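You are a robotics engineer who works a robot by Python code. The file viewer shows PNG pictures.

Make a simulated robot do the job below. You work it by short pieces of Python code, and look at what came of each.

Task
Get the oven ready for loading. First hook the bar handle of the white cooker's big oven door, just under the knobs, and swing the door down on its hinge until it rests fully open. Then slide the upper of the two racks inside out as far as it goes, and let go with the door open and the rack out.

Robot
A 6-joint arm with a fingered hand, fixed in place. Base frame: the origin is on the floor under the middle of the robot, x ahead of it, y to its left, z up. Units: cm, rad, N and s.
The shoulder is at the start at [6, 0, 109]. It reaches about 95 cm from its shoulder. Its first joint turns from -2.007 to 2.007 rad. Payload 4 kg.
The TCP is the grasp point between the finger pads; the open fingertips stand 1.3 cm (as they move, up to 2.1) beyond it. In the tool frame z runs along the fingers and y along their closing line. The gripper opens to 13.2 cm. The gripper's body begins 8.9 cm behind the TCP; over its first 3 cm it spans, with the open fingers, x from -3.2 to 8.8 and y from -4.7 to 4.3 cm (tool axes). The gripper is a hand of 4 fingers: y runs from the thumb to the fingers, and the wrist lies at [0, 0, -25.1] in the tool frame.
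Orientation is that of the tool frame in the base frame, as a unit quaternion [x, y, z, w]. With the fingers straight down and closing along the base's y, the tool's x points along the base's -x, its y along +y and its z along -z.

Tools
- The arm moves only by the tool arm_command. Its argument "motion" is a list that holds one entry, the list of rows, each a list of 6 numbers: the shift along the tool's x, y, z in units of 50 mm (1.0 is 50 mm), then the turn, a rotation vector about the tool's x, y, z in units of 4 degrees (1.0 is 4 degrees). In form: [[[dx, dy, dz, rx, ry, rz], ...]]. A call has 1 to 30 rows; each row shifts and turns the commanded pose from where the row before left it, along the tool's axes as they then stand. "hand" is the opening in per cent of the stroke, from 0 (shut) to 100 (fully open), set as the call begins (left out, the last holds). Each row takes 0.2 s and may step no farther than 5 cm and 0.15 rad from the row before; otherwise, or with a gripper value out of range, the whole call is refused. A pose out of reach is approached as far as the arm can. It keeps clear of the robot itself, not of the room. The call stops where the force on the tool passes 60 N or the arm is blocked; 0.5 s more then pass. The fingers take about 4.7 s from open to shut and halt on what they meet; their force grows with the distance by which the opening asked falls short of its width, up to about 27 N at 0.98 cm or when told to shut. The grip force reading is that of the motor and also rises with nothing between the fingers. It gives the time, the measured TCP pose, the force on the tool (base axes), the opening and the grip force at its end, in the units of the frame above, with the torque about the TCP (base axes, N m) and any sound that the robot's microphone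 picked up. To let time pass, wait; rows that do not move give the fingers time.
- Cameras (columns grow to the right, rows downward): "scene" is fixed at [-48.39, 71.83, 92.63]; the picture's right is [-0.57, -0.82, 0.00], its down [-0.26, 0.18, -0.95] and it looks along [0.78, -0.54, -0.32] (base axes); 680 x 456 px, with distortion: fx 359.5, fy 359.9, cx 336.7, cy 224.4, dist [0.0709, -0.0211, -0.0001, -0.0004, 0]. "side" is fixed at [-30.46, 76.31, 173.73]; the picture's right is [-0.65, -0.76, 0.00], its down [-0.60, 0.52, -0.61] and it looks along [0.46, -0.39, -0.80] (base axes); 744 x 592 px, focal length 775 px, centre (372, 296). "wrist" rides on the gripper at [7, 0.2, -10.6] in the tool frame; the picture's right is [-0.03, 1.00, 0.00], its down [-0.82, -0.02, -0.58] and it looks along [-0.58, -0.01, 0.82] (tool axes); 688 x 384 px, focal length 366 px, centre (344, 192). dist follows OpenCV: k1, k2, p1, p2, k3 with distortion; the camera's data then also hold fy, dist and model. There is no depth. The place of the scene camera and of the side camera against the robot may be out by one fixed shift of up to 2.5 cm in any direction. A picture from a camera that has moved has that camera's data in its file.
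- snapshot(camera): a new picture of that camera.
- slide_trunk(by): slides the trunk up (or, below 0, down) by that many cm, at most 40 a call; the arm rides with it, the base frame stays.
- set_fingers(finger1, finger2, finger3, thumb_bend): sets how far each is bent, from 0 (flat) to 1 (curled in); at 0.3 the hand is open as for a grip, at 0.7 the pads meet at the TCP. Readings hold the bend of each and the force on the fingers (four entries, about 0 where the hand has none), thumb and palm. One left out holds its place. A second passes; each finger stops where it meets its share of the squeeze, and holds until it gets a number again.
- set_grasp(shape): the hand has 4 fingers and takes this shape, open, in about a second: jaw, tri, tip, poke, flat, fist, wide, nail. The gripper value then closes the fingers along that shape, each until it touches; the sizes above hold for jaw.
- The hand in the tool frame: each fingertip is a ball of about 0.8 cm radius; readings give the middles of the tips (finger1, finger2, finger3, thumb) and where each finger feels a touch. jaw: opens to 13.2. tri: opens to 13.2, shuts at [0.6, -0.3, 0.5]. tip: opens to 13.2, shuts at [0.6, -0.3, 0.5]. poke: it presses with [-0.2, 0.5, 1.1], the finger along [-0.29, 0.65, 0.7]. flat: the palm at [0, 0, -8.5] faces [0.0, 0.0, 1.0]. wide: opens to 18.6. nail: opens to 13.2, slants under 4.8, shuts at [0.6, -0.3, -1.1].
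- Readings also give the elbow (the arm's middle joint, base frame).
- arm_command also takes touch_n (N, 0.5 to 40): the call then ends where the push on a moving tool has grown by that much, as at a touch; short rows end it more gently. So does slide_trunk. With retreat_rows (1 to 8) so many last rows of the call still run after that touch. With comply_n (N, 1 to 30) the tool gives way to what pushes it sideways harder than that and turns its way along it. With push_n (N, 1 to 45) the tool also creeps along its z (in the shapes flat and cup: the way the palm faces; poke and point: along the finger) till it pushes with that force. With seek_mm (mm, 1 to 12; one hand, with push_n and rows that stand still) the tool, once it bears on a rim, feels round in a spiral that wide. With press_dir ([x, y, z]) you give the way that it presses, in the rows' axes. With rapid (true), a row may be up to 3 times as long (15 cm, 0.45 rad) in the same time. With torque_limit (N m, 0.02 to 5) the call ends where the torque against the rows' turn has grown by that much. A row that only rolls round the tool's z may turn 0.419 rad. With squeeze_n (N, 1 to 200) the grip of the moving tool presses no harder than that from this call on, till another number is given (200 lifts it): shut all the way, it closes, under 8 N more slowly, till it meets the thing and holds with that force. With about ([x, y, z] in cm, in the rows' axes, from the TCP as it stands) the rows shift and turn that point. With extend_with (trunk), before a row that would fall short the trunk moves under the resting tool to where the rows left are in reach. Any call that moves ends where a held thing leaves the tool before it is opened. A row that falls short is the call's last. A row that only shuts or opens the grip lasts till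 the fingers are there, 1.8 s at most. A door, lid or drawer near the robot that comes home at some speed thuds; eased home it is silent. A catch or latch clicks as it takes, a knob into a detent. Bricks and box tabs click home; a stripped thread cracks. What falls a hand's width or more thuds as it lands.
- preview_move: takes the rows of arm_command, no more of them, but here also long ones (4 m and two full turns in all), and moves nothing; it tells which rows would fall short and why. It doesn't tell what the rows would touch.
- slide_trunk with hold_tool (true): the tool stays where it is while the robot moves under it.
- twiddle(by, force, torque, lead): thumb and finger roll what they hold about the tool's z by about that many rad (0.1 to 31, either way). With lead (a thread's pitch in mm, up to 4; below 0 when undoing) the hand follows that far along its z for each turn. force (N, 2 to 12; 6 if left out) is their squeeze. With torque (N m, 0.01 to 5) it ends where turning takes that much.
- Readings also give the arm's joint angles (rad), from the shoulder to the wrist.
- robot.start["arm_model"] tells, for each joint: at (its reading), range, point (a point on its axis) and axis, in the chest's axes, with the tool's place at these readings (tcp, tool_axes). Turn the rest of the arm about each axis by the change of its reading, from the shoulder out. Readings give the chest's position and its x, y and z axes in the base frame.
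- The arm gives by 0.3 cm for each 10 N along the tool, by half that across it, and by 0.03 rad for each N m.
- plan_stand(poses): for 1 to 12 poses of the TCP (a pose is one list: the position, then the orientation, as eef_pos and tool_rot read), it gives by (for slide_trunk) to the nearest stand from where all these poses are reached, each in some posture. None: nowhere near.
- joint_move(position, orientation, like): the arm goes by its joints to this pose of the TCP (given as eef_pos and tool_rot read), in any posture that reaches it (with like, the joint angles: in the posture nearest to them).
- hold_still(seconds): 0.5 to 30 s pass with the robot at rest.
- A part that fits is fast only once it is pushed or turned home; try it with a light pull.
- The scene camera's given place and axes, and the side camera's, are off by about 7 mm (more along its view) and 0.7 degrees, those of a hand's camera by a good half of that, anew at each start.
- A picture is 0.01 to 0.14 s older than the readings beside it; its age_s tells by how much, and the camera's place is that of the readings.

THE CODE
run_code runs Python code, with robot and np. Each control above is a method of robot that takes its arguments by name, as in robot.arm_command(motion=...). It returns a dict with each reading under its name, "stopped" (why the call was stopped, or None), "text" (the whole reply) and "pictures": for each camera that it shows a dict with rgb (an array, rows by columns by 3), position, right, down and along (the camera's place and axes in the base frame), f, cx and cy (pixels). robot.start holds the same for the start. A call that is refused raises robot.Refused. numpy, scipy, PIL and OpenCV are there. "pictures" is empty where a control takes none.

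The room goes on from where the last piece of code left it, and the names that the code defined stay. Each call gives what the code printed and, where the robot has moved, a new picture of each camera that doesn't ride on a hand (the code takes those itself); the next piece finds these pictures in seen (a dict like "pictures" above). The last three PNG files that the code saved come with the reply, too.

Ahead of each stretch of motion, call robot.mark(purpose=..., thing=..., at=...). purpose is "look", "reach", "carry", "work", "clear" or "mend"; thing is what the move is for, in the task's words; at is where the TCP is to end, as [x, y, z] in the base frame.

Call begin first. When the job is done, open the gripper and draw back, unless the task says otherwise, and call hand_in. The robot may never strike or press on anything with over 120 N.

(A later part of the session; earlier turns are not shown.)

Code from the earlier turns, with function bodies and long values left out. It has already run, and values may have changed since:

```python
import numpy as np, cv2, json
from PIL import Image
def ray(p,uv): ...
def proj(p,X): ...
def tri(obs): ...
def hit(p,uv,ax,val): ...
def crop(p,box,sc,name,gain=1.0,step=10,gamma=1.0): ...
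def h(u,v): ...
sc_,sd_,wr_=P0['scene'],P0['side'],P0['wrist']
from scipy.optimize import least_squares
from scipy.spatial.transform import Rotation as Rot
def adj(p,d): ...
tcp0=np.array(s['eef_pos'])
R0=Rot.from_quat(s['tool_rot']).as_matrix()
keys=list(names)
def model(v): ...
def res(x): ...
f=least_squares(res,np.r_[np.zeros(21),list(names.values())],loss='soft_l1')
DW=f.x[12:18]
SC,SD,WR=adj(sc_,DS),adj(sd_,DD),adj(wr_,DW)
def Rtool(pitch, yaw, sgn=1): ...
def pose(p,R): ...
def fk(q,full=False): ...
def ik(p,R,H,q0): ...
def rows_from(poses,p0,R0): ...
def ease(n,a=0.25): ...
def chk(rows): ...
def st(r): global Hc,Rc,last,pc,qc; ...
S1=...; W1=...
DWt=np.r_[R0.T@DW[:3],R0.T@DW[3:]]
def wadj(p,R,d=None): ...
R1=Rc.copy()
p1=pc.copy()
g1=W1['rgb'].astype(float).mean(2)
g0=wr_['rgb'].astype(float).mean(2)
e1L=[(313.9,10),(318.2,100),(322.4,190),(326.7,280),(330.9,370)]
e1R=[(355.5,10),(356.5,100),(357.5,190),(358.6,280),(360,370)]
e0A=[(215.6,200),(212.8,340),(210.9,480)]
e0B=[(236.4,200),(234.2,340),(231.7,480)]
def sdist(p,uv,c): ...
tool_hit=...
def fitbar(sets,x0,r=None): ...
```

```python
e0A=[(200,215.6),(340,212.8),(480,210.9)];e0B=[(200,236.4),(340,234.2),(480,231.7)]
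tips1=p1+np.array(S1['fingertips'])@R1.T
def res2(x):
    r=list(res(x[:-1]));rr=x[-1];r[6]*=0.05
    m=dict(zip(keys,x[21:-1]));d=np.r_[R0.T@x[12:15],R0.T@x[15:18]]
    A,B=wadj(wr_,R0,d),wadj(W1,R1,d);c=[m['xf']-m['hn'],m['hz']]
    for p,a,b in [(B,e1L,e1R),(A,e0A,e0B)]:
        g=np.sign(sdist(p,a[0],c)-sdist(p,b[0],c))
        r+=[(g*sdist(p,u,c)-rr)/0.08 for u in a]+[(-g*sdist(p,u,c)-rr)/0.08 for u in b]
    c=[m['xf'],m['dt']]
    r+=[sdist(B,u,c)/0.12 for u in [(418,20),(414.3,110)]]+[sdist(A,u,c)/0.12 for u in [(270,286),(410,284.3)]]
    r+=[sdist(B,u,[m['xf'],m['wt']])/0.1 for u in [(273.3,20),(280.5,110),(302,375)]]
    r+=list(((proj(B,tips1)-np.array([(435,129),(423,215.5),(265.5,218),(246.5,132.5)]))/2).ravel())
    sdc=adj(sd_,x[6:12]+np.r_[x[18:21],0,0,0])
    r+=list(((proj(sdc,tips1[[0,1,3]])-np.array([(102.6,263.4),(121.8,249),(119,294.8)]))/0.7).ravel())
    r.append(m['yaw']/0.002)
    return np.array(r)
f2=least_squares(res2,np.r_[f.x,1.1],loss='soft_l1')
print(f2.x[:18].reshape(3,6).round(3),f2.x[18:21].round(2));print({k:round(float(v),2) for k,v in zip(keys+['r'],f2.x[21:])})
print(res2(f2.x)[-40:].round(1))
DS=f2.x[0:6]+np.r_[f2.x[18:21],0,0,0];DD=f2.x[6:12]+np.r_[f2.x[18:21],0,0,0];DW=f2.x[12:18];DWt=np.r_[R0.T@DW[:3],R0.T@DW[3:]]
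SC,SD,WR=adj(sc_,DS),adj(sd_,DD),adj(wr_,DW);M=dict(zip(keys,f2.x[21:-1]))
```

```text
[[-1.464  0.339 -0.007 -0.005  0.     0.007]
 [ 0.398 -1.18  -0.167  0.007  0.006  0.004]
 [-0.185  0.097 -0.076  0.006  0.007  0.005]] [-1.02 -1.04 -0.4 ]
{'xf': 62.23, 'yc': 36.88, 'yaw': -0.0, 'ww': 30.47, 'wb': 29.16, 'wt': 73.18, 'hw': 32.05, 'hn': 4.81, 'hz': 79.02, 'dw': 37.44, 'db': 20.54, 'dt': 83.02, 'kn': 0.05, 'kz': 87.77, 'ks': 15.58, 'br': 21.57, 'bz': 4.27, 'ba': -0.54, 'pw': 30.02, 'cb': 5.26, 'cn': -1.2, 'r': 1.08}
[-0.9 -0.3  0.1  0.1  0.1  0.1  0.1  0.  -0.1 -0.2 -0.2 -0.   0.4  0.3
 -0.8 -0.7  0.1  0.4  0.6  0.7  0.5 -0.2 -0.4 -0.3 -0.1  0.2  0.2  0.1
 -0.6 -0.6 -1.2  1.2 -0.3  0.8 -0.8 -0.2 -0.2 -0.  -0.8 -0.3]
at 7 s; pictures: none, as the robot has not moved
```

```python
from scipy.spatial.transform import Slerp
def line(pa,Ra,pb,Rb,n,a=0.3):
    sl=Slerp([0,1],Rot.from_matrix([Ra,Rb]));return [(pa+(pb-pa)*t,sl(min(t,1)).as_matrix()) for t in ease(n,a)]
def wsnap(name='w.png',gain=1.0,gamma=1.0):
    W=robot.snapshot(camera='wrist')['pictures']['wrist'];crop(W,(0,0,688,384),2,name,step=50,gain=gain,gamma=gamma);return wadj(W,Rc)
BAR0=np.array([57.42,60,79.02])
Rg=Rtool(13,13);pg=BAR0+2.15*Rg[:,2]
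robot.mark(purpose='reach',thing='bar handle of the oven door',at=[float(v) for v in pg])
rows=rows_from(line(pc,Rc,pg,Rg,9),pc,Rc);print(chk(rows))
st(robot.arm_command(motion=[rows],hand=27))
if last['stopped'] is None and np.linalg.norm(last['ft_force'])<5:
    st(robot.arm_command(motion=[[[0]*6]*2],hand=0))
W2=wsnap();S2=dict(last)
```

```text
(9, np.float64(1.8), np.float64(0.008))
t: 9.7
eef_pos: [59.58, 60.34, 78.56]
tool_rot: [0.501, 0.598, 0.501, 0.375]
ft_force: [0.2, 0.1, 0.0]
wrist_torque: [-0.01, 0.0, 0.04]
gripper_width: 3.46
grasp_force: 0.1
shape: jaw
bend: [0.59, 0.59, 0.59, 0.6]
finger forces: [0.0, 0.0, 0.0, 0.1, 0.0, 0.1]
fingertips: [[1.81, 2.57, 0.48], [-1.8, 2.65, 0.49], [-1.79, -2.64, 0.45], [1.76, -2.57, 0.65]]
joint angles: [-1.075, 1.129, 0.0, 1.134, 1.244, -0.88, -0.789]
elbow: [23.46, 32.47, 100.23]
joints allow a turn about the tool's z of: [3.665, -2.094]
trunk travel left (down, up): [-57.7, 41.3]
chest position: [0.02, 0.08, 86.97]
chest axes: [[1.0, 0.0, 0.0], [0.0, 1.0, 0.0], [0.0, 0.0, 1.0]]
t: 11.7
eef_pos: [59.62, 60.47, 78.32]
tool_rot: [0.501, 0.599, 0.5, 0.375]
ft_force: [3.7, 0.8, -0.8]
mean force: [0.82, 0.16, -0.08]
wrist_torque: [-0.05, -0.01, -0.05]
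gripper_width: 0.02
grasp_force: 26.6
shape: jaw
bend: [0.72, 0.72, 0.72, 0.71]
finger forces: [0.0, 0.0, 0.0, 0.0, 0.0, 0.1]
fingertips: [[1.76, 0.37, 0.34], [-1.83, 0.56, 0.27], [-1.77, -0.44, 0.35], [1.78, -0.6, 0.36]]
joint angles: [-1.073, 1.133, 0.0, 1.131, 1.246, -0.88, -0.792]
elbow: [23.47, 32.71, 100.36]
joints allow a turn about the tool's z of: [3.665, -2.094]
trunk travel left (down, up): [-57.7, 41.3]
chest position: [0.06, 0.11, 86.96]
chest axes: [[1.0, 0.0, -0.0005], [0.0, 1.0, -0.0003], [0.0005, 0.0003, 1.0]]
at 12 s; pictures: scene, side, w.png
```

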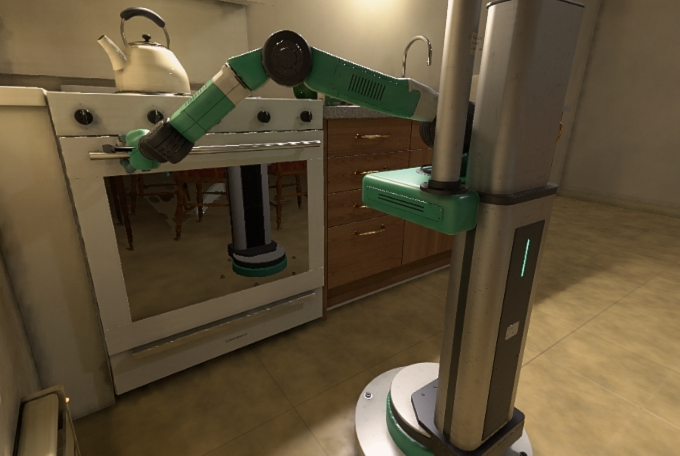

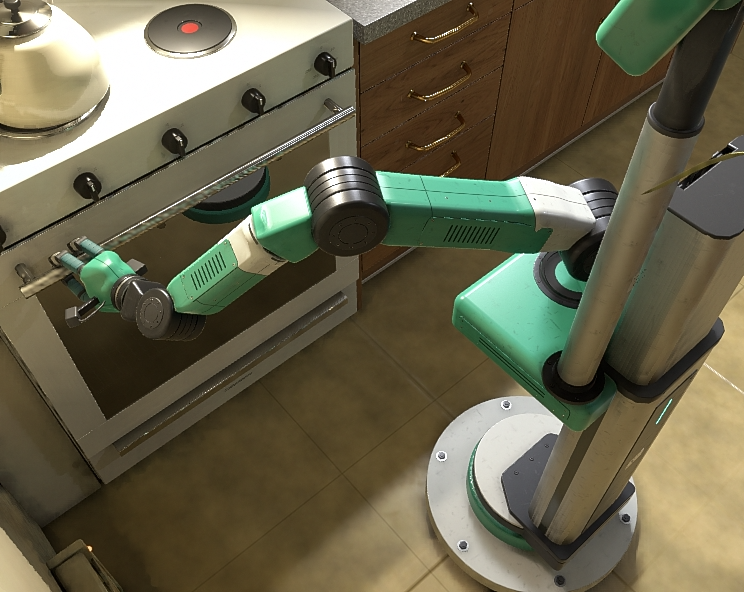

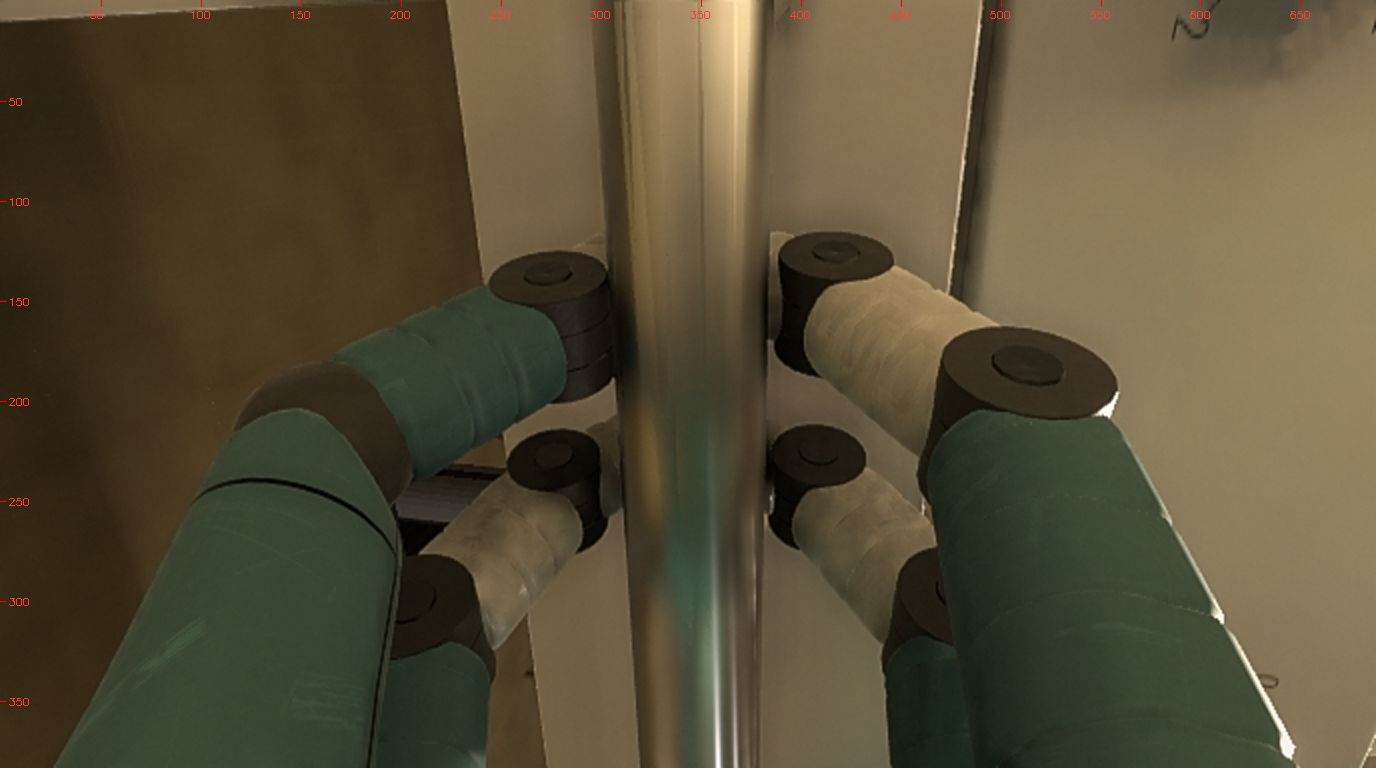

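```python
CT=np.array([1.8,0,-1.85]);c0=pc+Rc@CT;print(c0)
HG=np.array([64,0,22.])
def doorpt(X,th,HG): return HG+Rot.from_rotvec([0,-np.radians(th),0]).apply(np.array(X)-HG)
B0=np.array([57.42,c0[1],78.9])
ps=[]
for t in ease(20,0.3):
    R=Rtool(13,13+9*t);ps.append((doorpt(B0,30*t,HG)-R@CT,R))
rows=rows_from(ps,pc,Rc);print(chk(rows));t1=robot.preview_move(motion=[rows])['text'];print(t1)
robot.mark(purpose='work',thing='oven door by its bar handle',at=[float(v) for v in ps[-1][0]])
if t1.startswith('every'):
    st(robot.arm_command(motion=[rows],comply_n=10))
    print('planned',ps[-1][0].round(2),Rot.from_matrix(ps[-1][1]).as_quat().round(3),'C',(pc+Rc@CT).round(2))
    W3=wsnap();S3=dict(last)
```

```text
[57.47203968 61.81177096 78.81841463]
(20, np.float64(2.0), np.float64(0.011))
every row is in reach
fingertips at the last pose, as now bent (base frame): [[31.8, 62.5, 68.1], [33.1, 59.2, 67.9], [32.9, 59.2, 66.9], [31.6, 62.5, 67.1]]
t: 16.2
eef_pos: [32.2, 61.12, 67.17]
tool_rot: [0.461, 0.62, 0.539, 0.335]
ft_force: [0.2, -0.1, 0.9]
wrist_torque: [0.01, 0.01, -0.03]
gripper_width: 0.54
grasp_force: 16.1
shape: jaw
bend: [0.71, 0.71, 0.71, 0.68]
finger forces: [1.2, 0.2, 0.1, 0.0, 0.0, 0.0]
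fingertips: [[1.8, 0.8, 0.37], [-1.85, 0.67, 0.38], [-1.75, -0.7, 0.43], [1.83, -0.62, 0.29]]
touch: [[1.99, 0.98, -0.54], -, -, -]
joint angles: [-1.508, 1.176, 0.0, 1.578, 1.232, -1.225, -0.286]
elbow: [8.61, 37.35, 98.69]
joints allow a turn about the tool's z of: [3.316, -2.618]
trunk travel left (down, up): [-57.7, 41.3]
chest position: [0.03, 0.08, 86.96]
chest axes: [[1.0, 0.0, -0.0001], [0.0, 1.0, 0.0], [0.0001, 0.0, 1.0]]
planned [32.18 60.84 67.45] [0.459 0.627 0.538 0.327] C [29.88 62.13 67.68]
at 16 s; pictures: scene, side, w.png
```

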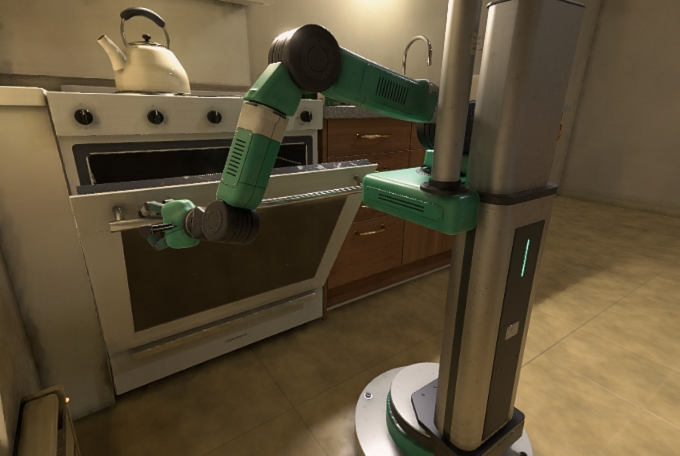

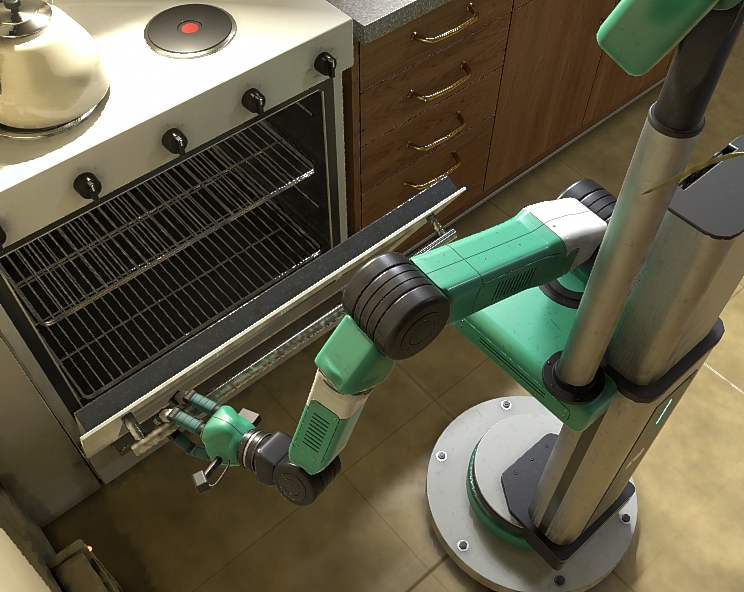

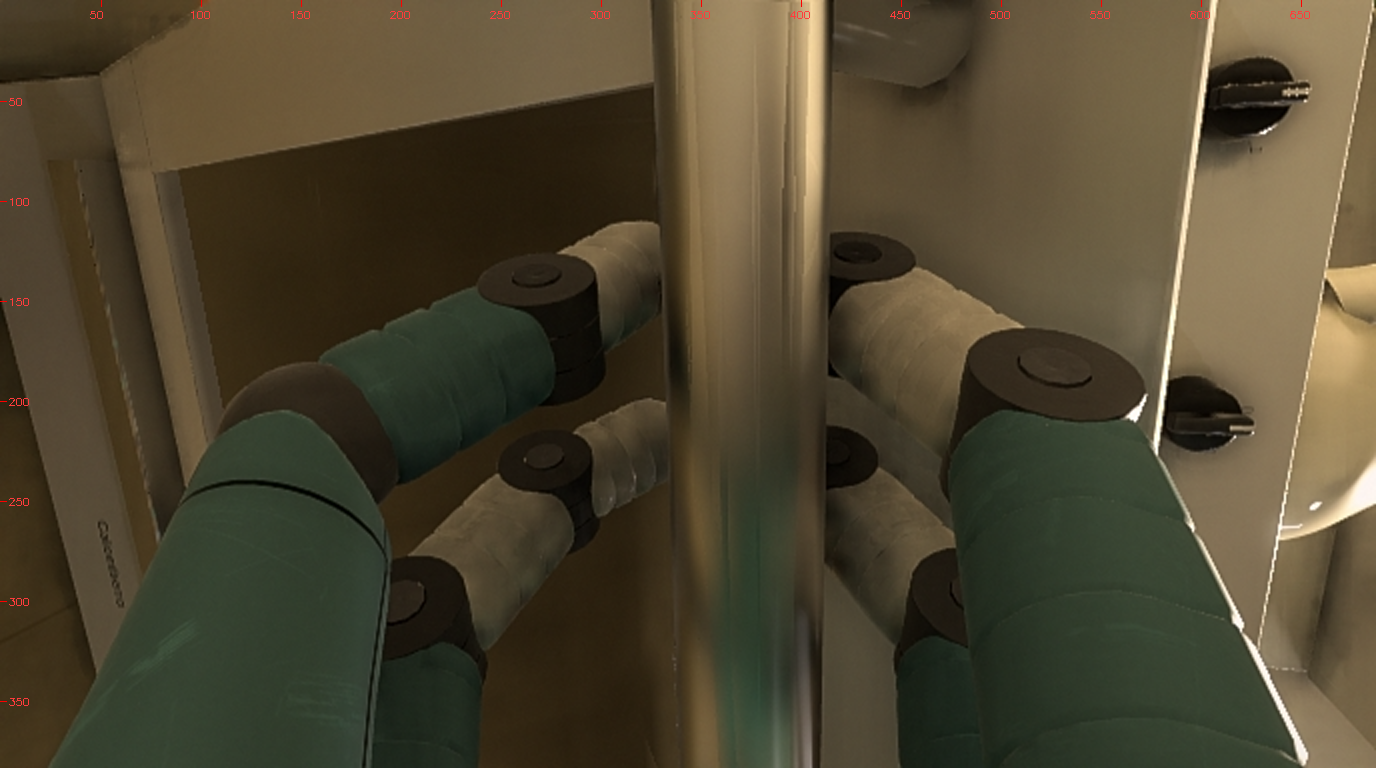

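```python
V3=dict(seen)
crop(seen['scene'],(60,150,220,390),5,'a.png',gain=1.8)
crop(seen['scene'],(270,140,400,330),6,'b.png',gain=1.8)
a=crop(seen['side'],(60,380,180,470),6,None,gain=1.2);b=crop(seen['side'],(380,165,500,255),6,None,gain=1.2)
Image.fromarray(np.hstack([a,b])).save('c.png')
def edges(W,v,u0,u1):
    g=W['rgb'].astype(float)[v-3:v+4].mean(0);d=np.abs(np.diff(g,axis=0)).sum(1);i=u0+np.argmax(d[u0:u1]);return (i+0.5,v)
L2=[h(594,20),h(606,200),h(636,700)];R2=[h(773,20),h(770,200),h(764,700)]
L3=[h(652,20),h(658,200),h(676,700)];R3=[h(833,20),h(830,200),h(822,700)]
print([edges(W3,v,320,345) for v in (10,100,300,350)],[edges(W3,v,409,422) for v in (10,100,300,350)])
print(fitbar([(W2,L2,R2)],[57.4,79],1.08),fitbar([(W3,L3,R3)],[30,68],1.08))
```

```text
[(np.float64(325.5), 10), (np.float64(344.5), 100), (np.float64(336.5), 300), (np.float64(344.5), 350)] [(np.float64(411.5), 10), (np.float64(410.5), 100), (np.float64(411.5), 300), (np.float64(410.5), 350)]
(array([57.5, 79. ]), array([-0.  , -0.01,  0.01, -0.02, -0.02,  0.04])) (array([29.63, 68.73]), array([-0.01, -0.  ,  0.02,  0.  , -0.  , -0.  ]))
at 16 s; pictures: a.png, b.png, c.png
```

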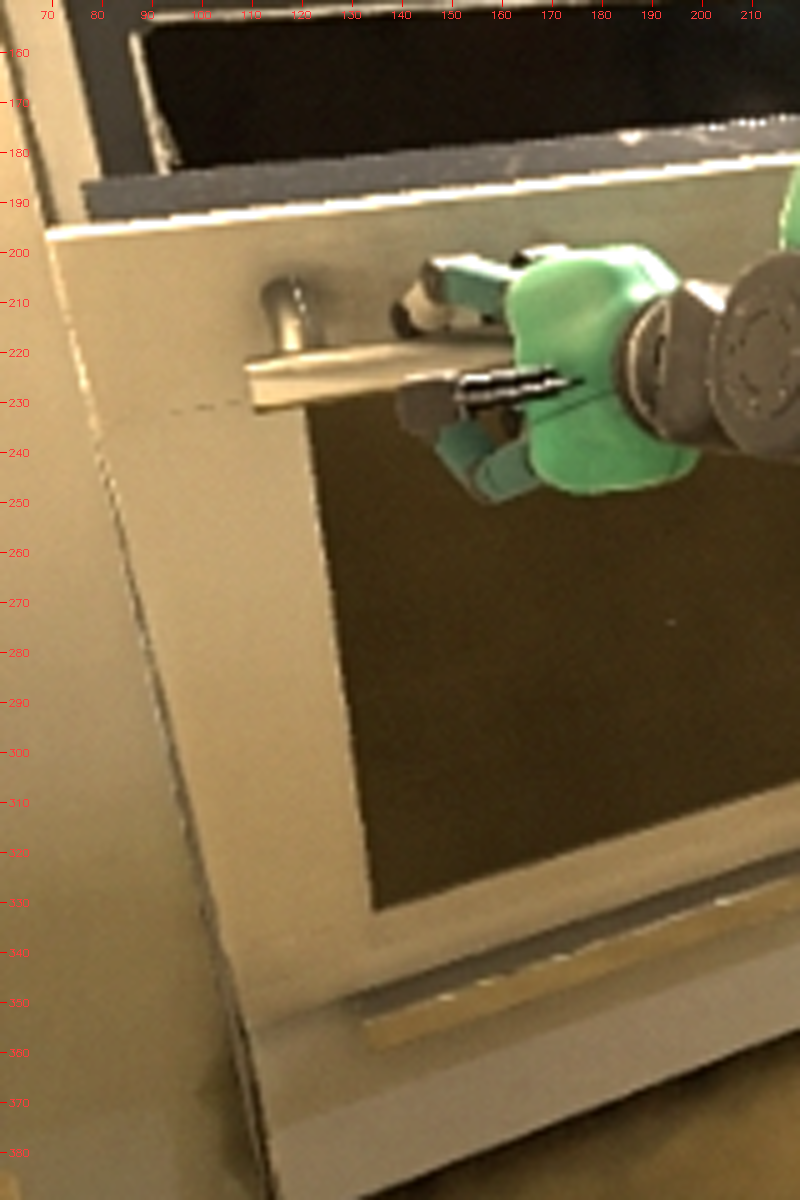

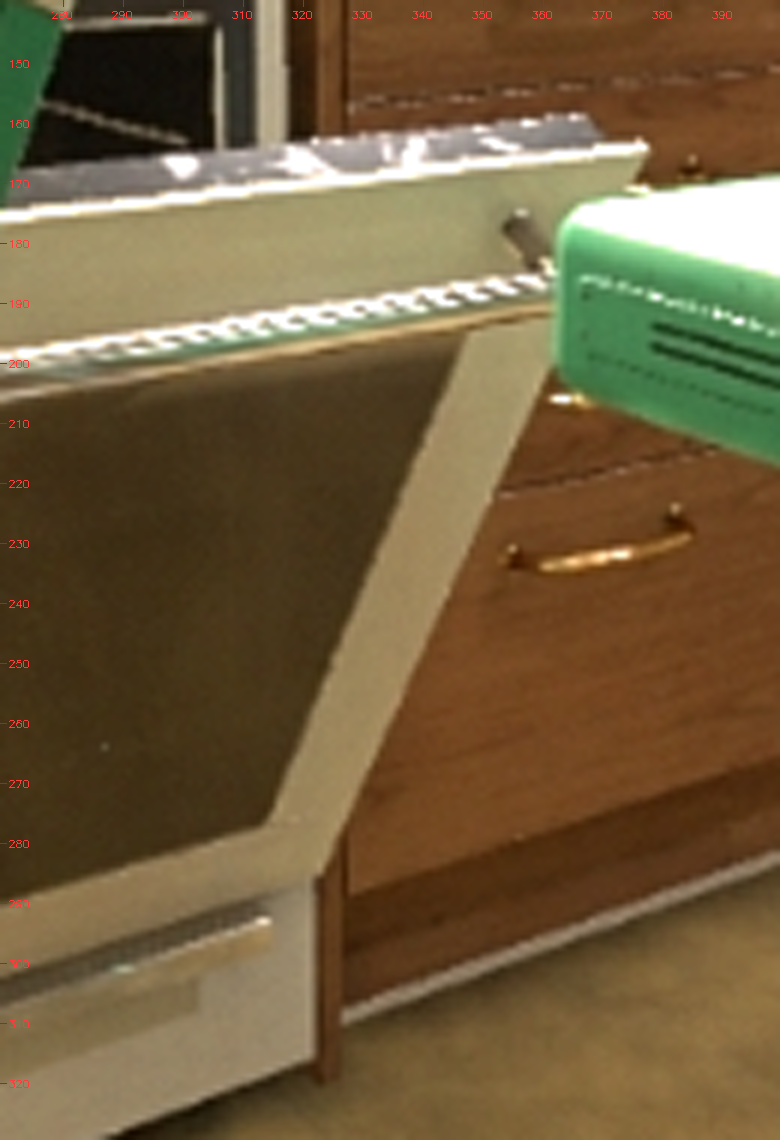

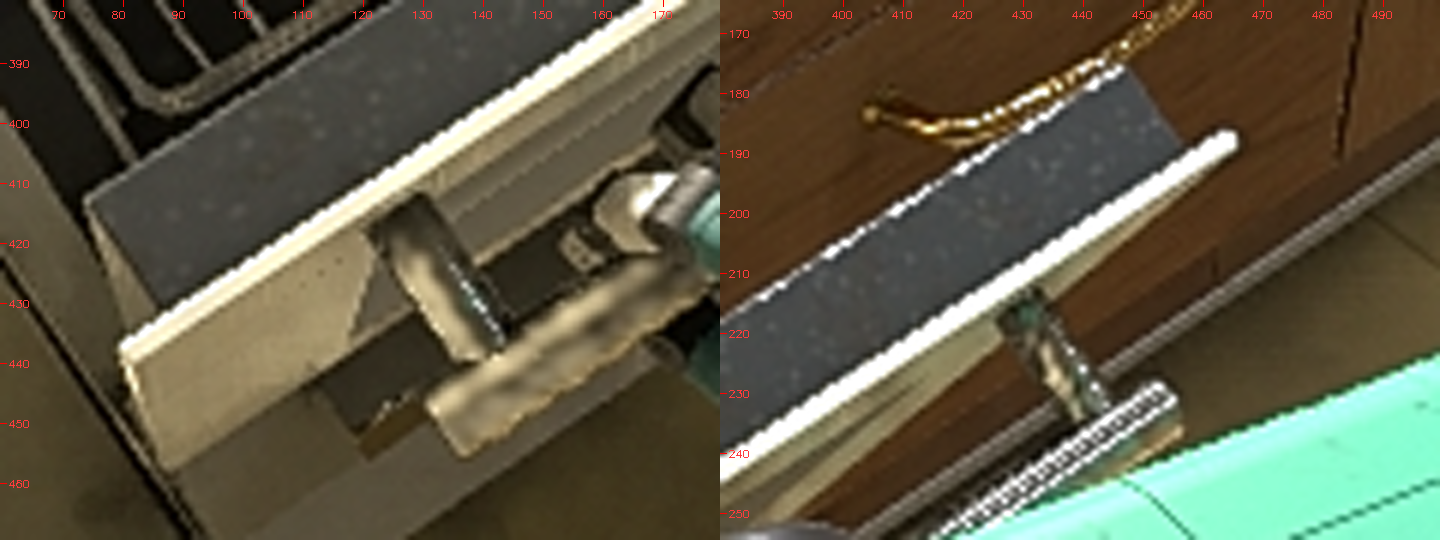

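```python
def Cm(n,y,z): return np.array([M['xf']-n,M['yc']+y,z])
obs3=[(Cm(0,M['dw'],M['dt']),SC,(69,197.3),(58.5,137)),(Cm(0,M['dw'],M['dt']),SD,(80.5,440),None),
(Cm(0,-M['dw'],M['dt']),SC,(377.5,164.5),(323,129.8)),(Cm(0,-M['dw'],M['dt']),SD,(465.6,189),(354,68.5)),
(Cm(0,M['ww'],M['wb']),SC,(134,332),(131.6,321.8)),(Cm(0,-M['ww'],M['wb']),SC,(314.3,276.8),(308.6,270.8)),
(Cm(0,M['dw'],M['db']),SC,(109.5,355.5),(109.4,355.4)),(Cm(0,-M['dw'],M['db']),SC,(323.3,285),(323.3,285)),
(Cm(M['hn'],M['hw'],M['hz']),SC,(109.6,226.5),(89.3,155.5)),(Cm(M['hn'],M['hw'],M['hz']),SD,(133.5,451),(22.2,292.6)),
(Cm(0,M['ww'],M['wb']),W3,h(155,172),None)]
def r3(x):
    Hh=np.array([x[0],0,x[1]]);r=[]
    for X,c,uv,uv0 in obs3:
        off=0 if uv0 is None else proj(c,X)[0]-uv0
        r+=list((proj(c,doorpt(X,x[2],Hh))[0]-uv-off)/(0.6 if uv0 else 1.5))
    r+=list((doorpt([57.47,0,79.0],x[2],Hh)[[0,2]]-[29.63,68.73])/0.12)
    return np.array(r)
o=least_squares(r3,[63,21,29]);print(o.x.round(2),np.sqrt(np.diag(np.linalg.inv(o.jac.T@o.jac))).round(2),o.fun.round(1))
HG=np.array([o.x[0],0,o.x[1]]);TH3=o.x[2]
for a,b in [((76.3,186),(74,413)),((367.3,158.8),(446.5,175.5))]:
    X=tri([(SC,a),(SD,b)]);print('inner corner',X,doorpt(X[0],-TH3,HG).round(2),np.linalg.norm((X[0]-HG)[[0,2]]))
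for th in range(50,95,5): print(th,doorpt([57.47,0,79.0],th,HG).round(1),doorpt(Cm(0,0,83),th,HG).round(1))
box=np.array([[x,y,z] for x in (15.5,-11) for y in (18,-18) for z in (Hc-10,Hc-18)])
for nm,c,bx in [('scene',SC,(340,150,500,250)),('side',SD,(430,220,640,450))]:
    sc=7 if nm=='scene' else 4
    a=crop(seen[nm],bx,sc,None);uv=((proj(c,box)-bx[:2]+0.5)*sc).astype(int)
    for i in range(8):
        for j in range(i):
            if (box[i]!=box[j]).sum()==1: cv2.line(a,tuple(map(int,uv[i])),tuple(map(int,uv[j])),(255,255,0),1)
    Image.fromarray(a).save(nm+'_o.png')
```

```text
[62.64 21.42 29.74] [0.13 0.2  0.11] [-2.4  0.6 -1.4  3.4  0.1  0.3 -0.6  2.6 -0.  -0.7 -1.2  0.7 -0.3 -1.2
 -1.1 -0.5 -1.6 -0.4 -3.  -0.6 -2.5 -1.9 -0.3  1. ]
inner corner (array([35.67, 72.5 , 76.14]), [0.06, 0.06]) [66.37 72.5  82.31] 61.01138231492497
inner corner (array([36.01, -0.26, 75.88]), [0.15, 0.15]) [66.53 -0.26 81.92] 60.62814940923685
50 [15.2  0.  54.5] [15.2 36.9 60.7]
55 [12.5  0.  50.2] [12.  36.9 56.4]
60 [10.2  0.  45.7] [ 9.1 36.9 51.8]
65 [ 8.3  0.  41.1] [ 6.7 36.9 47.1]
70 [ 6.8  0.  36.2] [ 4.6 36.9 42.1]
75 [ 5.7  0.  31.3] [ 3.1 36.9 37. ]
80 [ 5.   0.  26.3] [ 1.9 36.9 31.7]
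85 [ 4.8  0.  21.3] [ 1.3 36.9 26.4]
90 [ 5.1  0.  16.2] [ 1.1 36.9 21. ]
at 16 s; pictures: scene_o.png, side_o.png
```

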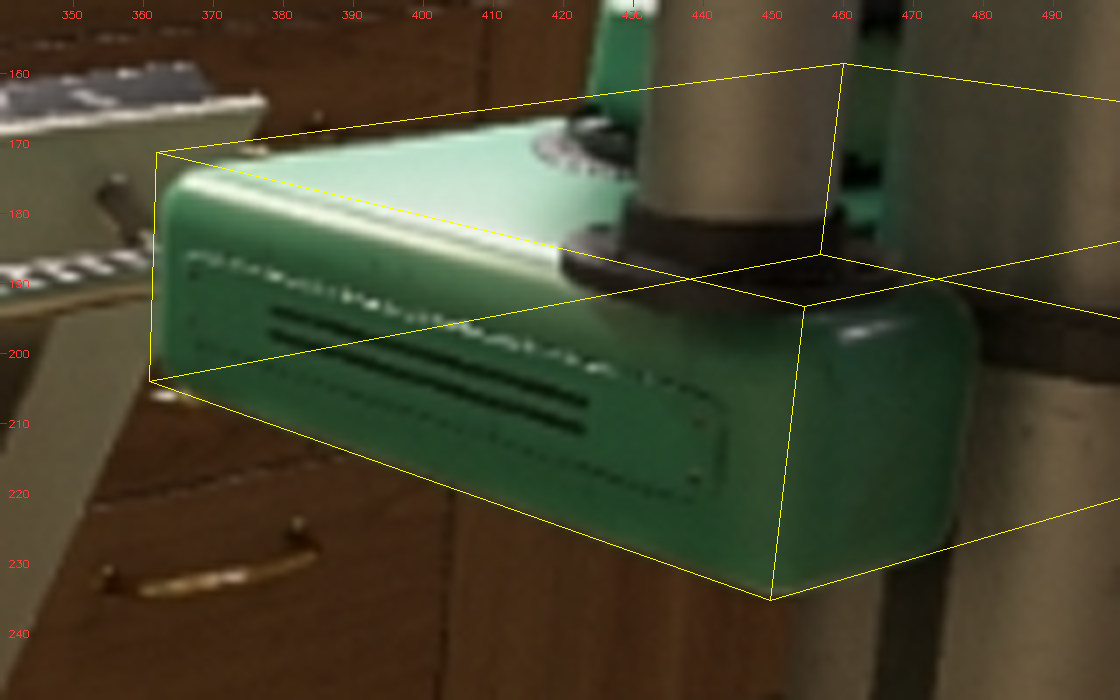

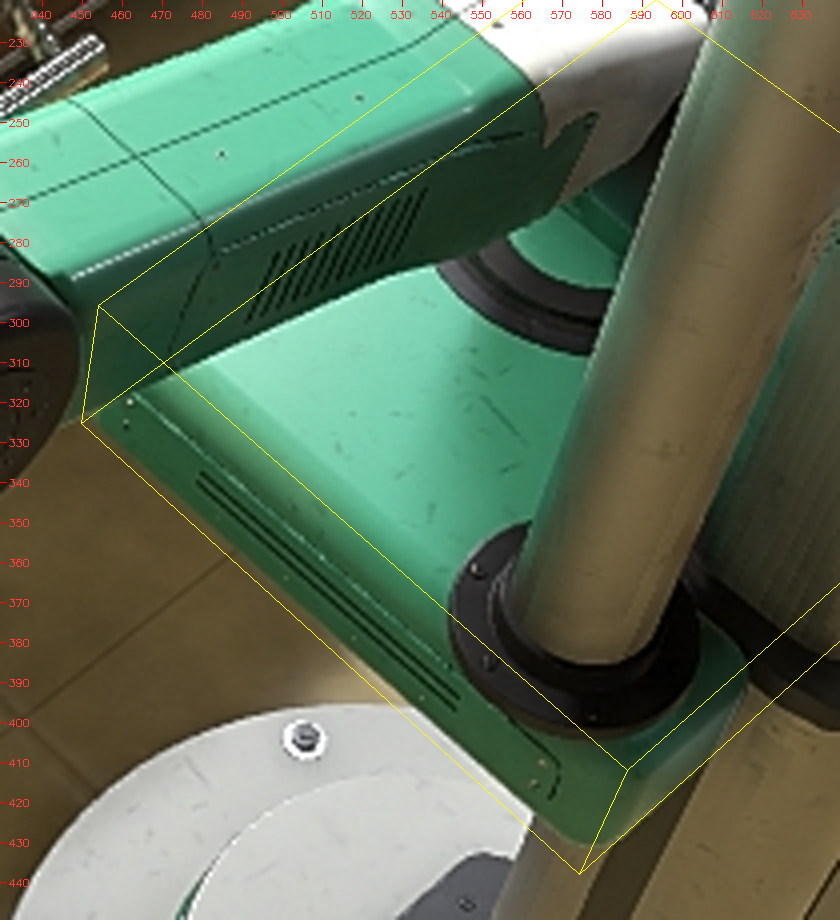

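```python
p3,R3_=pc.copy(),Rc.copy()
for nm,uv,xv in [('f1 dip',h(855,253),2.7),('f1 pip',h(1055,366),2.8),('f2 dip',h(830,452),-0.9),('th dip',h(536,274),2.7),('f3 dip',h(543,457),-0.9),('f3 pip',h(402,600),-0.8)]:
    print(nm,tool_hit(W3,uv,xv,pc,Rc))
B=wadj(W1,R1)
for nm,uv,xv in [('f1 dip',h(1004,253),2.7),('f1 pip',h(1198,387),2.8),('f2 dip',h(953,456),-0.9),('f3 dip',h(420,465),-0.9)]: print(nm,tool_hit(B,uv,xv,p1,R1))
for nm,uv,xv in [('f1 dip',h(1209,265),2.7),('f1 pip',h(1285,409),2.8),('f2 dip',h(1118,472),-0.9),('f3 dip',h(257,487),-0.9)]: print(nm,tool_hit(WR,uv,xv,tcp0,R0))
def drawbox(a,c,bx,sc,lo,hi,p,R,col=(255,255,0)):
    Bx=np.array([[x,y,z] for x in (lo[0],hi[0]) for y in (lo[1],hi[1]) for z in (lo[2],hi[2])]);uv=((proj(c,p+Bx@R.T)-bx[:2]+0.5)*sc).astype(int)
    for i in range(8):
        for j in range(i):
            if (Bx[i]!=Bx[j]).sum()==1: cv2.line(a,tuple(map(int,uv[i])),tuple(map(int,uv[j])),col,1)
for nm,c,bx,sc in [('scene',SC,(130,170,280,260),8),('side',SD,(150,370,370,515),6)]:
    a=crop(V3[nm],bx,sc,None,gain=1.3)
    drawbox(a,c,bx,sc,(-3.3,-4.6,-13.8),(3.3,4.6,-8.6),pc,Rc);drawbox(a,c,bx,sc,(-5.5,-1.2,-14.3),(-3,1.2,-11.2),pc,Rc,(255,0,255))
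    Image.fromarray(a).save(nm+'_o.png')
```

```text
f1 dip [ 2.7   2.62 -0.89]
f1 pip [ 2.8   4.14 -4.03]
f2 dip [-0.9   2.56 -1.  ]
th dip [ 2.7  -1.86 -1.33]
f3 dip [-0.9  -2.32 -0.98]
f3 pip [-0.8  -3.73 -4.03]
f1 dip [ 2.7   4.47 -1.33]
f1 pip [ 2.8   5.16 -4.74]
f2 dip [-0.9   4.39 -1.44]
f3 dip [-0.9  -4.51 -1.38]
f1 dip [ 2.7   7.2  -1.44]
f1 pip [ 2.8   5.94 -4.78]
f2 dip [-0.9   7.03 -1.57]
f3 dip [-0.9  -7.   -1.53]
at 16 s; pictures: scene_o.png, side_o.png
```

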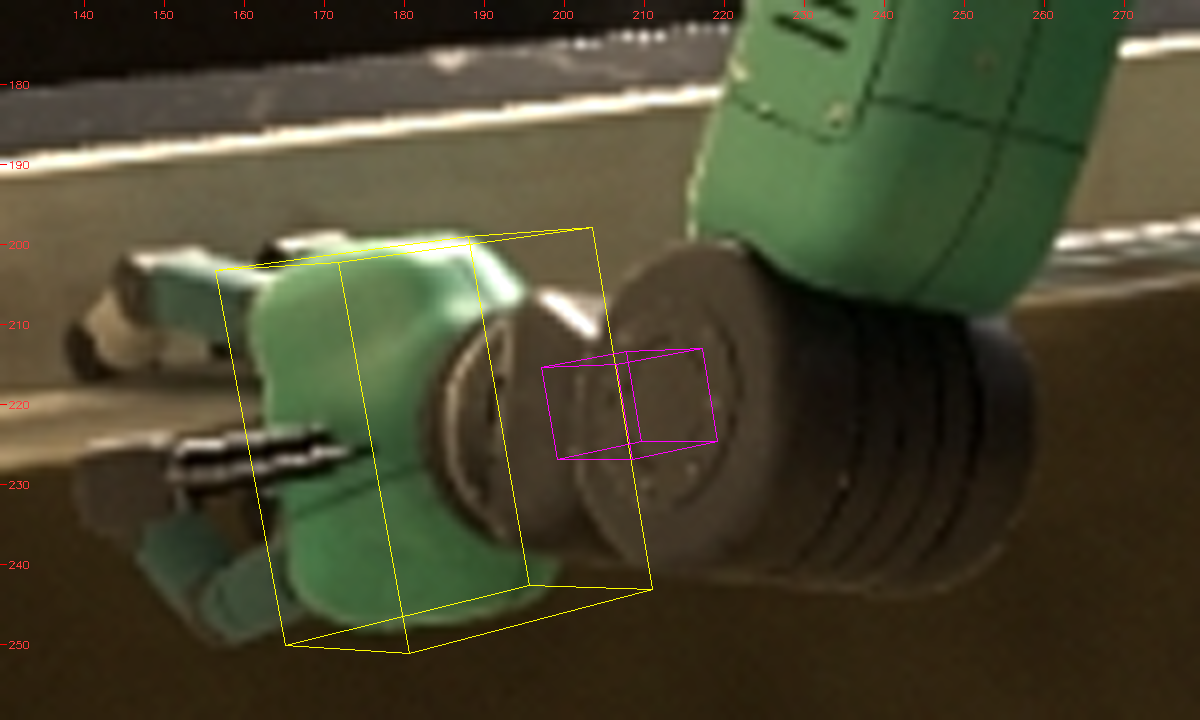

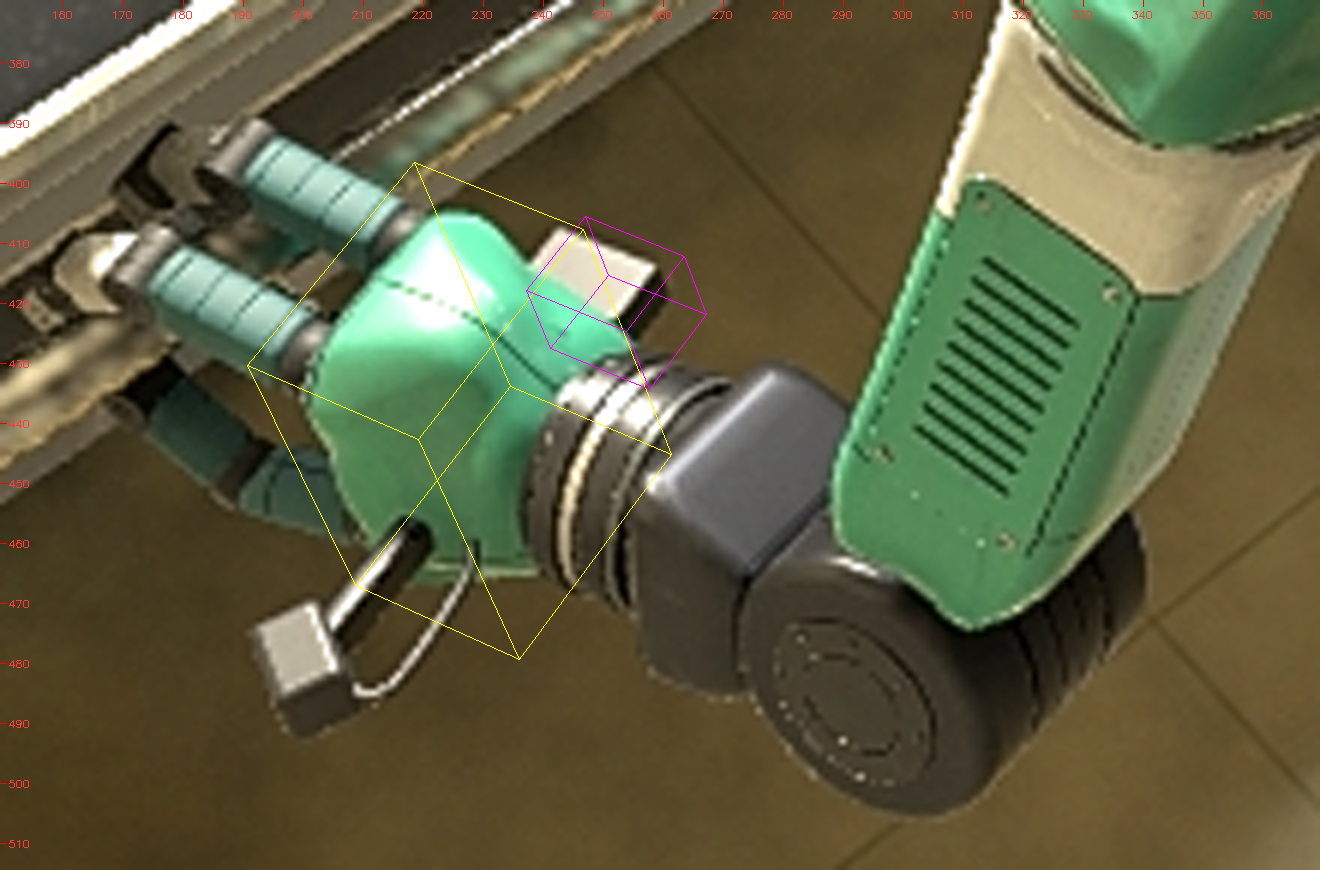

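```python
from scipy.optimize import minimize
def finger(yt):
    Y=[0.75,3.1,7.4]
    return np.array([[3,-8.9],[np.interp(yt,Y,[3.95,5.0,5.9]),np.interp(yt,Y,[-4.1,-4.6,-4.85])],[np.interp(yt,Y,[2.45,4.45,7.1]),np.interp(yt,Y,[-1.05,-1.4,-1.55])],[yt,0.5]])
def fing_pts(yt,x,sg):
    J=finger(yt);P=[];r=[]
    for i,rad in enumerate([(1.0,0.98),(0.95,0.9),(0.88,0.82)]):
        for t in np.linspace(0,1,7):
            q=J[i]+(J[i+1]-J[i])*t;P.append([x,sg*q[0],q[1]]);r.append(rad[0]+(rad[1]-rad[0])*t)
    return np.array(P),np.array(r)
def box_pts(lo,hi,r,stp=0.7):
    lo=np.array(lo)+r;hi=np.array(hi)-r;g=[np.linspace(a,b,max(2,int((b-a)/stp)+2)) for a,b in zip(lo,hi)]
    P=np.array(np.meshgrid(*g)).reshape(3,-1).T;k=(np.isclose(P,lo)|np.isclose(P,hi)).sum(1)>=1
    return P[k],np.full(k.sum(),r)
parts=[box_pts((-3.4,-4.7,-12),(3.4,4.6,-8.5),0.6),box_pts((-3.2,-3.8,-13.8),(3.2,3.8,-11),0.9),box_pts((-5.3,-1.3,-13.7),(-3,1.3,-10.6),0.3,0.5),box_pts((3,-1.3,-12.3),(8.8,1.6,-9),0.4),
       (np.c_[np.zeros(8),np.zeros(8),np.linspace(-15,-22,8)],np.full(8,3.4)),(np.array([[0,0,-25.1]]),np.array([5.5]))]
BP=np.vstack([p for p,_ in parts]);BR=np.concatenate([r for _,r in parts])
HG=np.array([62.7,0,21.3]);BAR=np.array([57.47,0,79.0]);RB=1.08
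def todoor(P,th): return doorpt(P,-th,HG)
def d_bar(Q): return np.hypot(np.hypot(Q[:,0]-BAR[0],Q[:,2]-BAR[2]),np.maximum(0,Q[:,1]-69))-RB
def d_post(Q): return np.hypot(np.hypot(Q[:,1]-66.9,Q[:,2]-BAR[2]),np.maximum(0,BAR[0]-Q[:,0]))-0.85
def d_box(Q,lo,hi):
    d=np.maximum(np.array(lo)-Q,Q-np.array(hi));return np.linalg.norm(np.maximum(d,0),axis=1)+np.minimum(d.max(1),0)
def d_door(Q): return d_box(Q,(62.25,-0.6,20.5),(66.5,74.4,83))
def clear(p,R,th,yt,ytl=None):
    ytl=yt if ytl is None else ytl;out={}
    for nm,(P,r) in dict(f1=fing_pts(yt,1.8,1),f2=fing_pts(yt,-1.8,1),f3=fing_pts(ytl,-1.8,-1),th=fing_pts(ytl,1.8,-1),body=(BP,BR)).items():
        W=p+P@R.T;Q=todoor(W,th);out[nm]=np.array([(d_bar(Q)-r).min(),(d_post(Q)-r).min(),(d_door(Q)-r).min(),(W[:,2]-r).min()])
        if nm=='f2':
            i=np.argmin(d_bar(Q)-r);out['ang']=np.degrees(np.arctan2(BAR[2]-Q[i,2],Q[i,0]-BAR[0]));out['depth']=BAR[2]-Q[-1,2];out['tipn']=Q[-1,0]-BAR[0]
    w=p-25.1*R[:,2];out['J1']=np.arctan2(w[1],w[0]-6);out['w']=w
    return out
def Rh(pitch,yaw,roll): return Rtool(pitch,yaw)@Rot.from_rotvec([0,0,np.radians(roll)]).as_matrix()
def hook_pose(th,pitch,yaw,roll,yt,n,y,dep):
    R=Rh(pitch,yaw,roll);tip=doorpt([BAR[0]+n,y,BAR[2]-dep],th,HG);return tip-R@np.array([-1.8,yt,0.5]),R
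for yt in [2.3,3.1,4.5,6,7.4]:
    def cons(x):
        c=clear(*hook_pose(85,*x[:3],yt,*x[3:6]),85,yt);m=x[6]
        return np.r_[c['f2'][0],0.05-c['f2'][0],c['f2'][1:3]-m,c['f1'][0],c['f1'][1:3]-m,c['f3'][:3]-m,c['th'][:3]-m,c['body'][:3]-m,c['depth']-0.6-m,(1.89-c['J1'])*45-m,(35-abs(c['ang']))/10,c['f3'][3]-8,c['th'][3]-8,c['body'][3]-8]
    best=None
    for yaw0,roll0 in [(65,0),(68,15),(68,-15)]:
        o=minimize(lambda x:-x[6],[0,yaw0/10,roll0/10,1.8,63,1,0],constraints={'type':'ineq','fun':lambda x:cons(x*[10,10,10,1,1,1,1])},method='SLSQP',options=dict(maxiter=60))
        x=o.x*[10,10,10,1,1,1,1]
        if cons(x).min()>-0.05 and (best is None or x[6]>best[6]): best=x
    if best is not None: print(yt,best.round(2),{k:np.round(v,2).tolist() for k,v in clear(*hook_pose(85,*best[:3],yt,*best[3:6]),85,yt).items()})
```

```text
2.3 [-16.41  59.6   12.27   1.6   64.2    1.12   0.52] {'f1': [0.42, 0.52, 1.34, 20.84], 'f2': [0.05, 1.25, 0.83, 20.96], 'ang': 35.0, 'depth': 1.12, 'tipn': 1.6, 'f3': [1.6, 2.47, 6.86, 14.06], 'th': [1.58, 1.83, 7.25, 13.94], 'body': [0.52, 9.66, 2.59, 11.12], 'J1': 1.88, 'w': [-7.74, 43.26, 16.62]}
3.1 [-6.55 63.46 13.64  1.6  63.78  1.12  0.52] {'f1': [0.88, 0.96, 0.6, 21.52], 'f2': [0.05, 1.64, 0.77, 21.03], 'ang': 35.0, 'depth': 1.12, 'tipn': 1.6, 'f3': [2.79, 3.62, 8.53, 13.36], 'th': [2.98, 3.3, 8.32, 13.84], 'body': [0.52, 10.31, 2.49, 12.98], 'J1': 1.88, 'w': [-7.26, 41.99, 18.48]}
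4.5 [15.93 64.96 -2.05  1.6  63.95  1.12  0.52] {'f1': [1.07, 0.87, 0.52, 22.02], 'f2': [0.05, 1.48, 1.0, 21.25], 'ang': 35.0, 'depth': 1.12, 'tipn': 1.6, 'f3': [4.35, 6.25, 8.83, 12.42], 'th': [5.76, 6.14, 8.87, 13.19], 'body': [0.52, 10.35, 2.09, 14.57], 'J1': 1.88, 'w': [-7.08, 41.45, 21.61]}
6 [-156.25   88.65  441.62    1.59   17.32    1.32    0.72] {'f1': [-0.0, 47.94, 5.8, 17.24], 'f2': [0.0, 47.93, 2.26, 20.71], 'ang': 35.0, 'depth': 1.32, 'tipn': 1.59, 'f3': [8.3, 49.35, 3.88, 18.43], 'th': [8.31, 49.34, 7.42, 14.96], 'body': [1.03, 57.77, 0.72, 10.41], 'J1': -0.93, 'w': [12.08, -8.13, 19.02]}
7.4 [ 49.85  60.98 -25.95   1.55  63.34   1.5    0.9 ] {'f1': [1.02, 0.9, 0.9, 22.33], 'f2': [0.0, 2.19, 1.78, 21.18], 'ang': -2.9, 'depth': 1.5, 'tipn': 1.55, 'f3': [5.14, 12.51, 8.57, 8.81], 'th': [7.34, 12.33, 8.74, 9.95], 'body': [0.9, 11.24, 1.51, 15.15], 'J1': 1.87, 'w': [-6.39, 40.17, 26.15]}
at 16 s; pictures: none, as the robot has not moved
```

```python
from scipy.optimize import brentq
def show(c): return {k:np.round(v,2).tolist() for k,v in c.items()}
print(show(clear(pc,Rc,29.74,0.75)))
o=least_squares(lambda x:Rot.from_matrix(Rh(*x).T@Rc).as_rotvec(),[12,22,0]);print('now',o.x.round(1));ANG3=o.x
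def touch_pose(th,pitch,yaw,roll,yt,y,dep):
    fz=lambda n:(lambda c:min(c['f1'][0],c['f2'][0]))(clear(*hook_pose(th,pitch,yaw,roll,yt,n,y,dep),th,yt))
    ns=np.arange(4,-2,-0.25);v=[fz(n) for n in ns]
    for i in range(len(ns)-1):
        if v[i]>0>=v[i+1]: return hook_pose(th,pitch,yaw,roll,yt,brentq(fz,ns[i+1],ns[i],xtol=0.01),y,dep)
    raise Exception('no contact')
pe,Re=touch_pose(85,50,61,-26,7.4,63.3,1.5)
pm,Rm=touch_pose(50,30,35,-5,0.75,61,4)
print(show(clear(pm,Rm,50,0.75)))
for dz in [24,22,21,20,19,18,16]:
    ps=[(pm,Rm),(pe+[0,0,dz],Re)];q,e=ik(*ps[1],Hc,[-1.87,1.8,0,1.3,0.9,-0.8,0])
    print(dz,q.round(2),robot.preview_move(motion=[rows_from(ps,pc,Rc)])['text'][:120])
```

```text
{'f1': [-0.12, 2.61, 1.95, 67.13], 'f2': [0.45, 6.08, 1.0, 66.84], 'ang': -19.02, 'depth': 2.93, 'tipn': 2.83, 'f3': [2.33, 6.66, 2.14, 62.98], 'th': [1.35, 3.37, 3.09, 63.27], 'body': [2.86, 7.48, 5.72, 64.1], 'J1': 1.51, 'w': [9.29, 52.09, 72.05]}
now [12.  21.1  0.4]
{'f1': [-0.0, 1.85, 0.56, 52.86], 'f2': [1.53, 5.33, -0.11, 52.1], 'ang': 16.03, 'depth': 4.0, 'tipn': 1.45, 'f3': [1.63, 5.74, 3.97, 49.65], 'th': [0.52, 2.26, 4.64, 50.41], 'body': [1.38, 8.47, 0.75, 51.74], 'J1': 1.7, 'w': [-0.34, 47.73, 63.12]}
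24 [-1.87  1.65  0.    1.51  0.64 -1.2   0.36] every row is in reach
fingertips at the last pose, as now bent (base frame): [[0.4, 63.3, 42.0], [3.4, 61.7, 40.8], [2.8
22 [-1.87  1.7   0.    1.44  0.64 -1.19  0.35] every row is in reach
fingertips at the last pose, as now bent (base frame): [[0.4, 63.3, 40.0], [3.4, 61.7, 38.8], [2.8
21 [-1.87  1.73  0.    1.4   0.64 -1.18  0.35] every row is in reach
fingertips at the last pose, as now bent (base frame): [[0.4, 63.3, 39.0], [3.4, 61.7, 37.8], [2.8
20 [-1.87  1.76  0.    1.37  0.65 -1.17  0.34] every row is in reach
fingertips at the last pose, as now bent (base frame): [[0.4, 63.3, 38.0], [3.4, 61.7, 36.8], [2.8
19 [-1.87  1.78  0.    1.33  0.65 -1.17  0.33] every row is in reach
fingertips at the last pose, as now bent (base frame): [[0.4, 63.3, 37.0], [3.4, 61.7, 35.8], [2.8
18 [-1.87  1.81  0.    1.29  0.65 -1.16  0.32] every row is in reach
fingertips at the last pose, as now bent (base frame): [[0.4, 63.3, 36.0], [3.4, 61.7, 34.8], [2.8
16 [-1.87  1.87  0.    1.2   0.66 -1.13  0.31] would fall short: row 2 (row 2: the arm would meet the robot's body; short by 1.6 cm and 0.035 rad; the last pose is in
at 16 s; pictures: scene, side
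```

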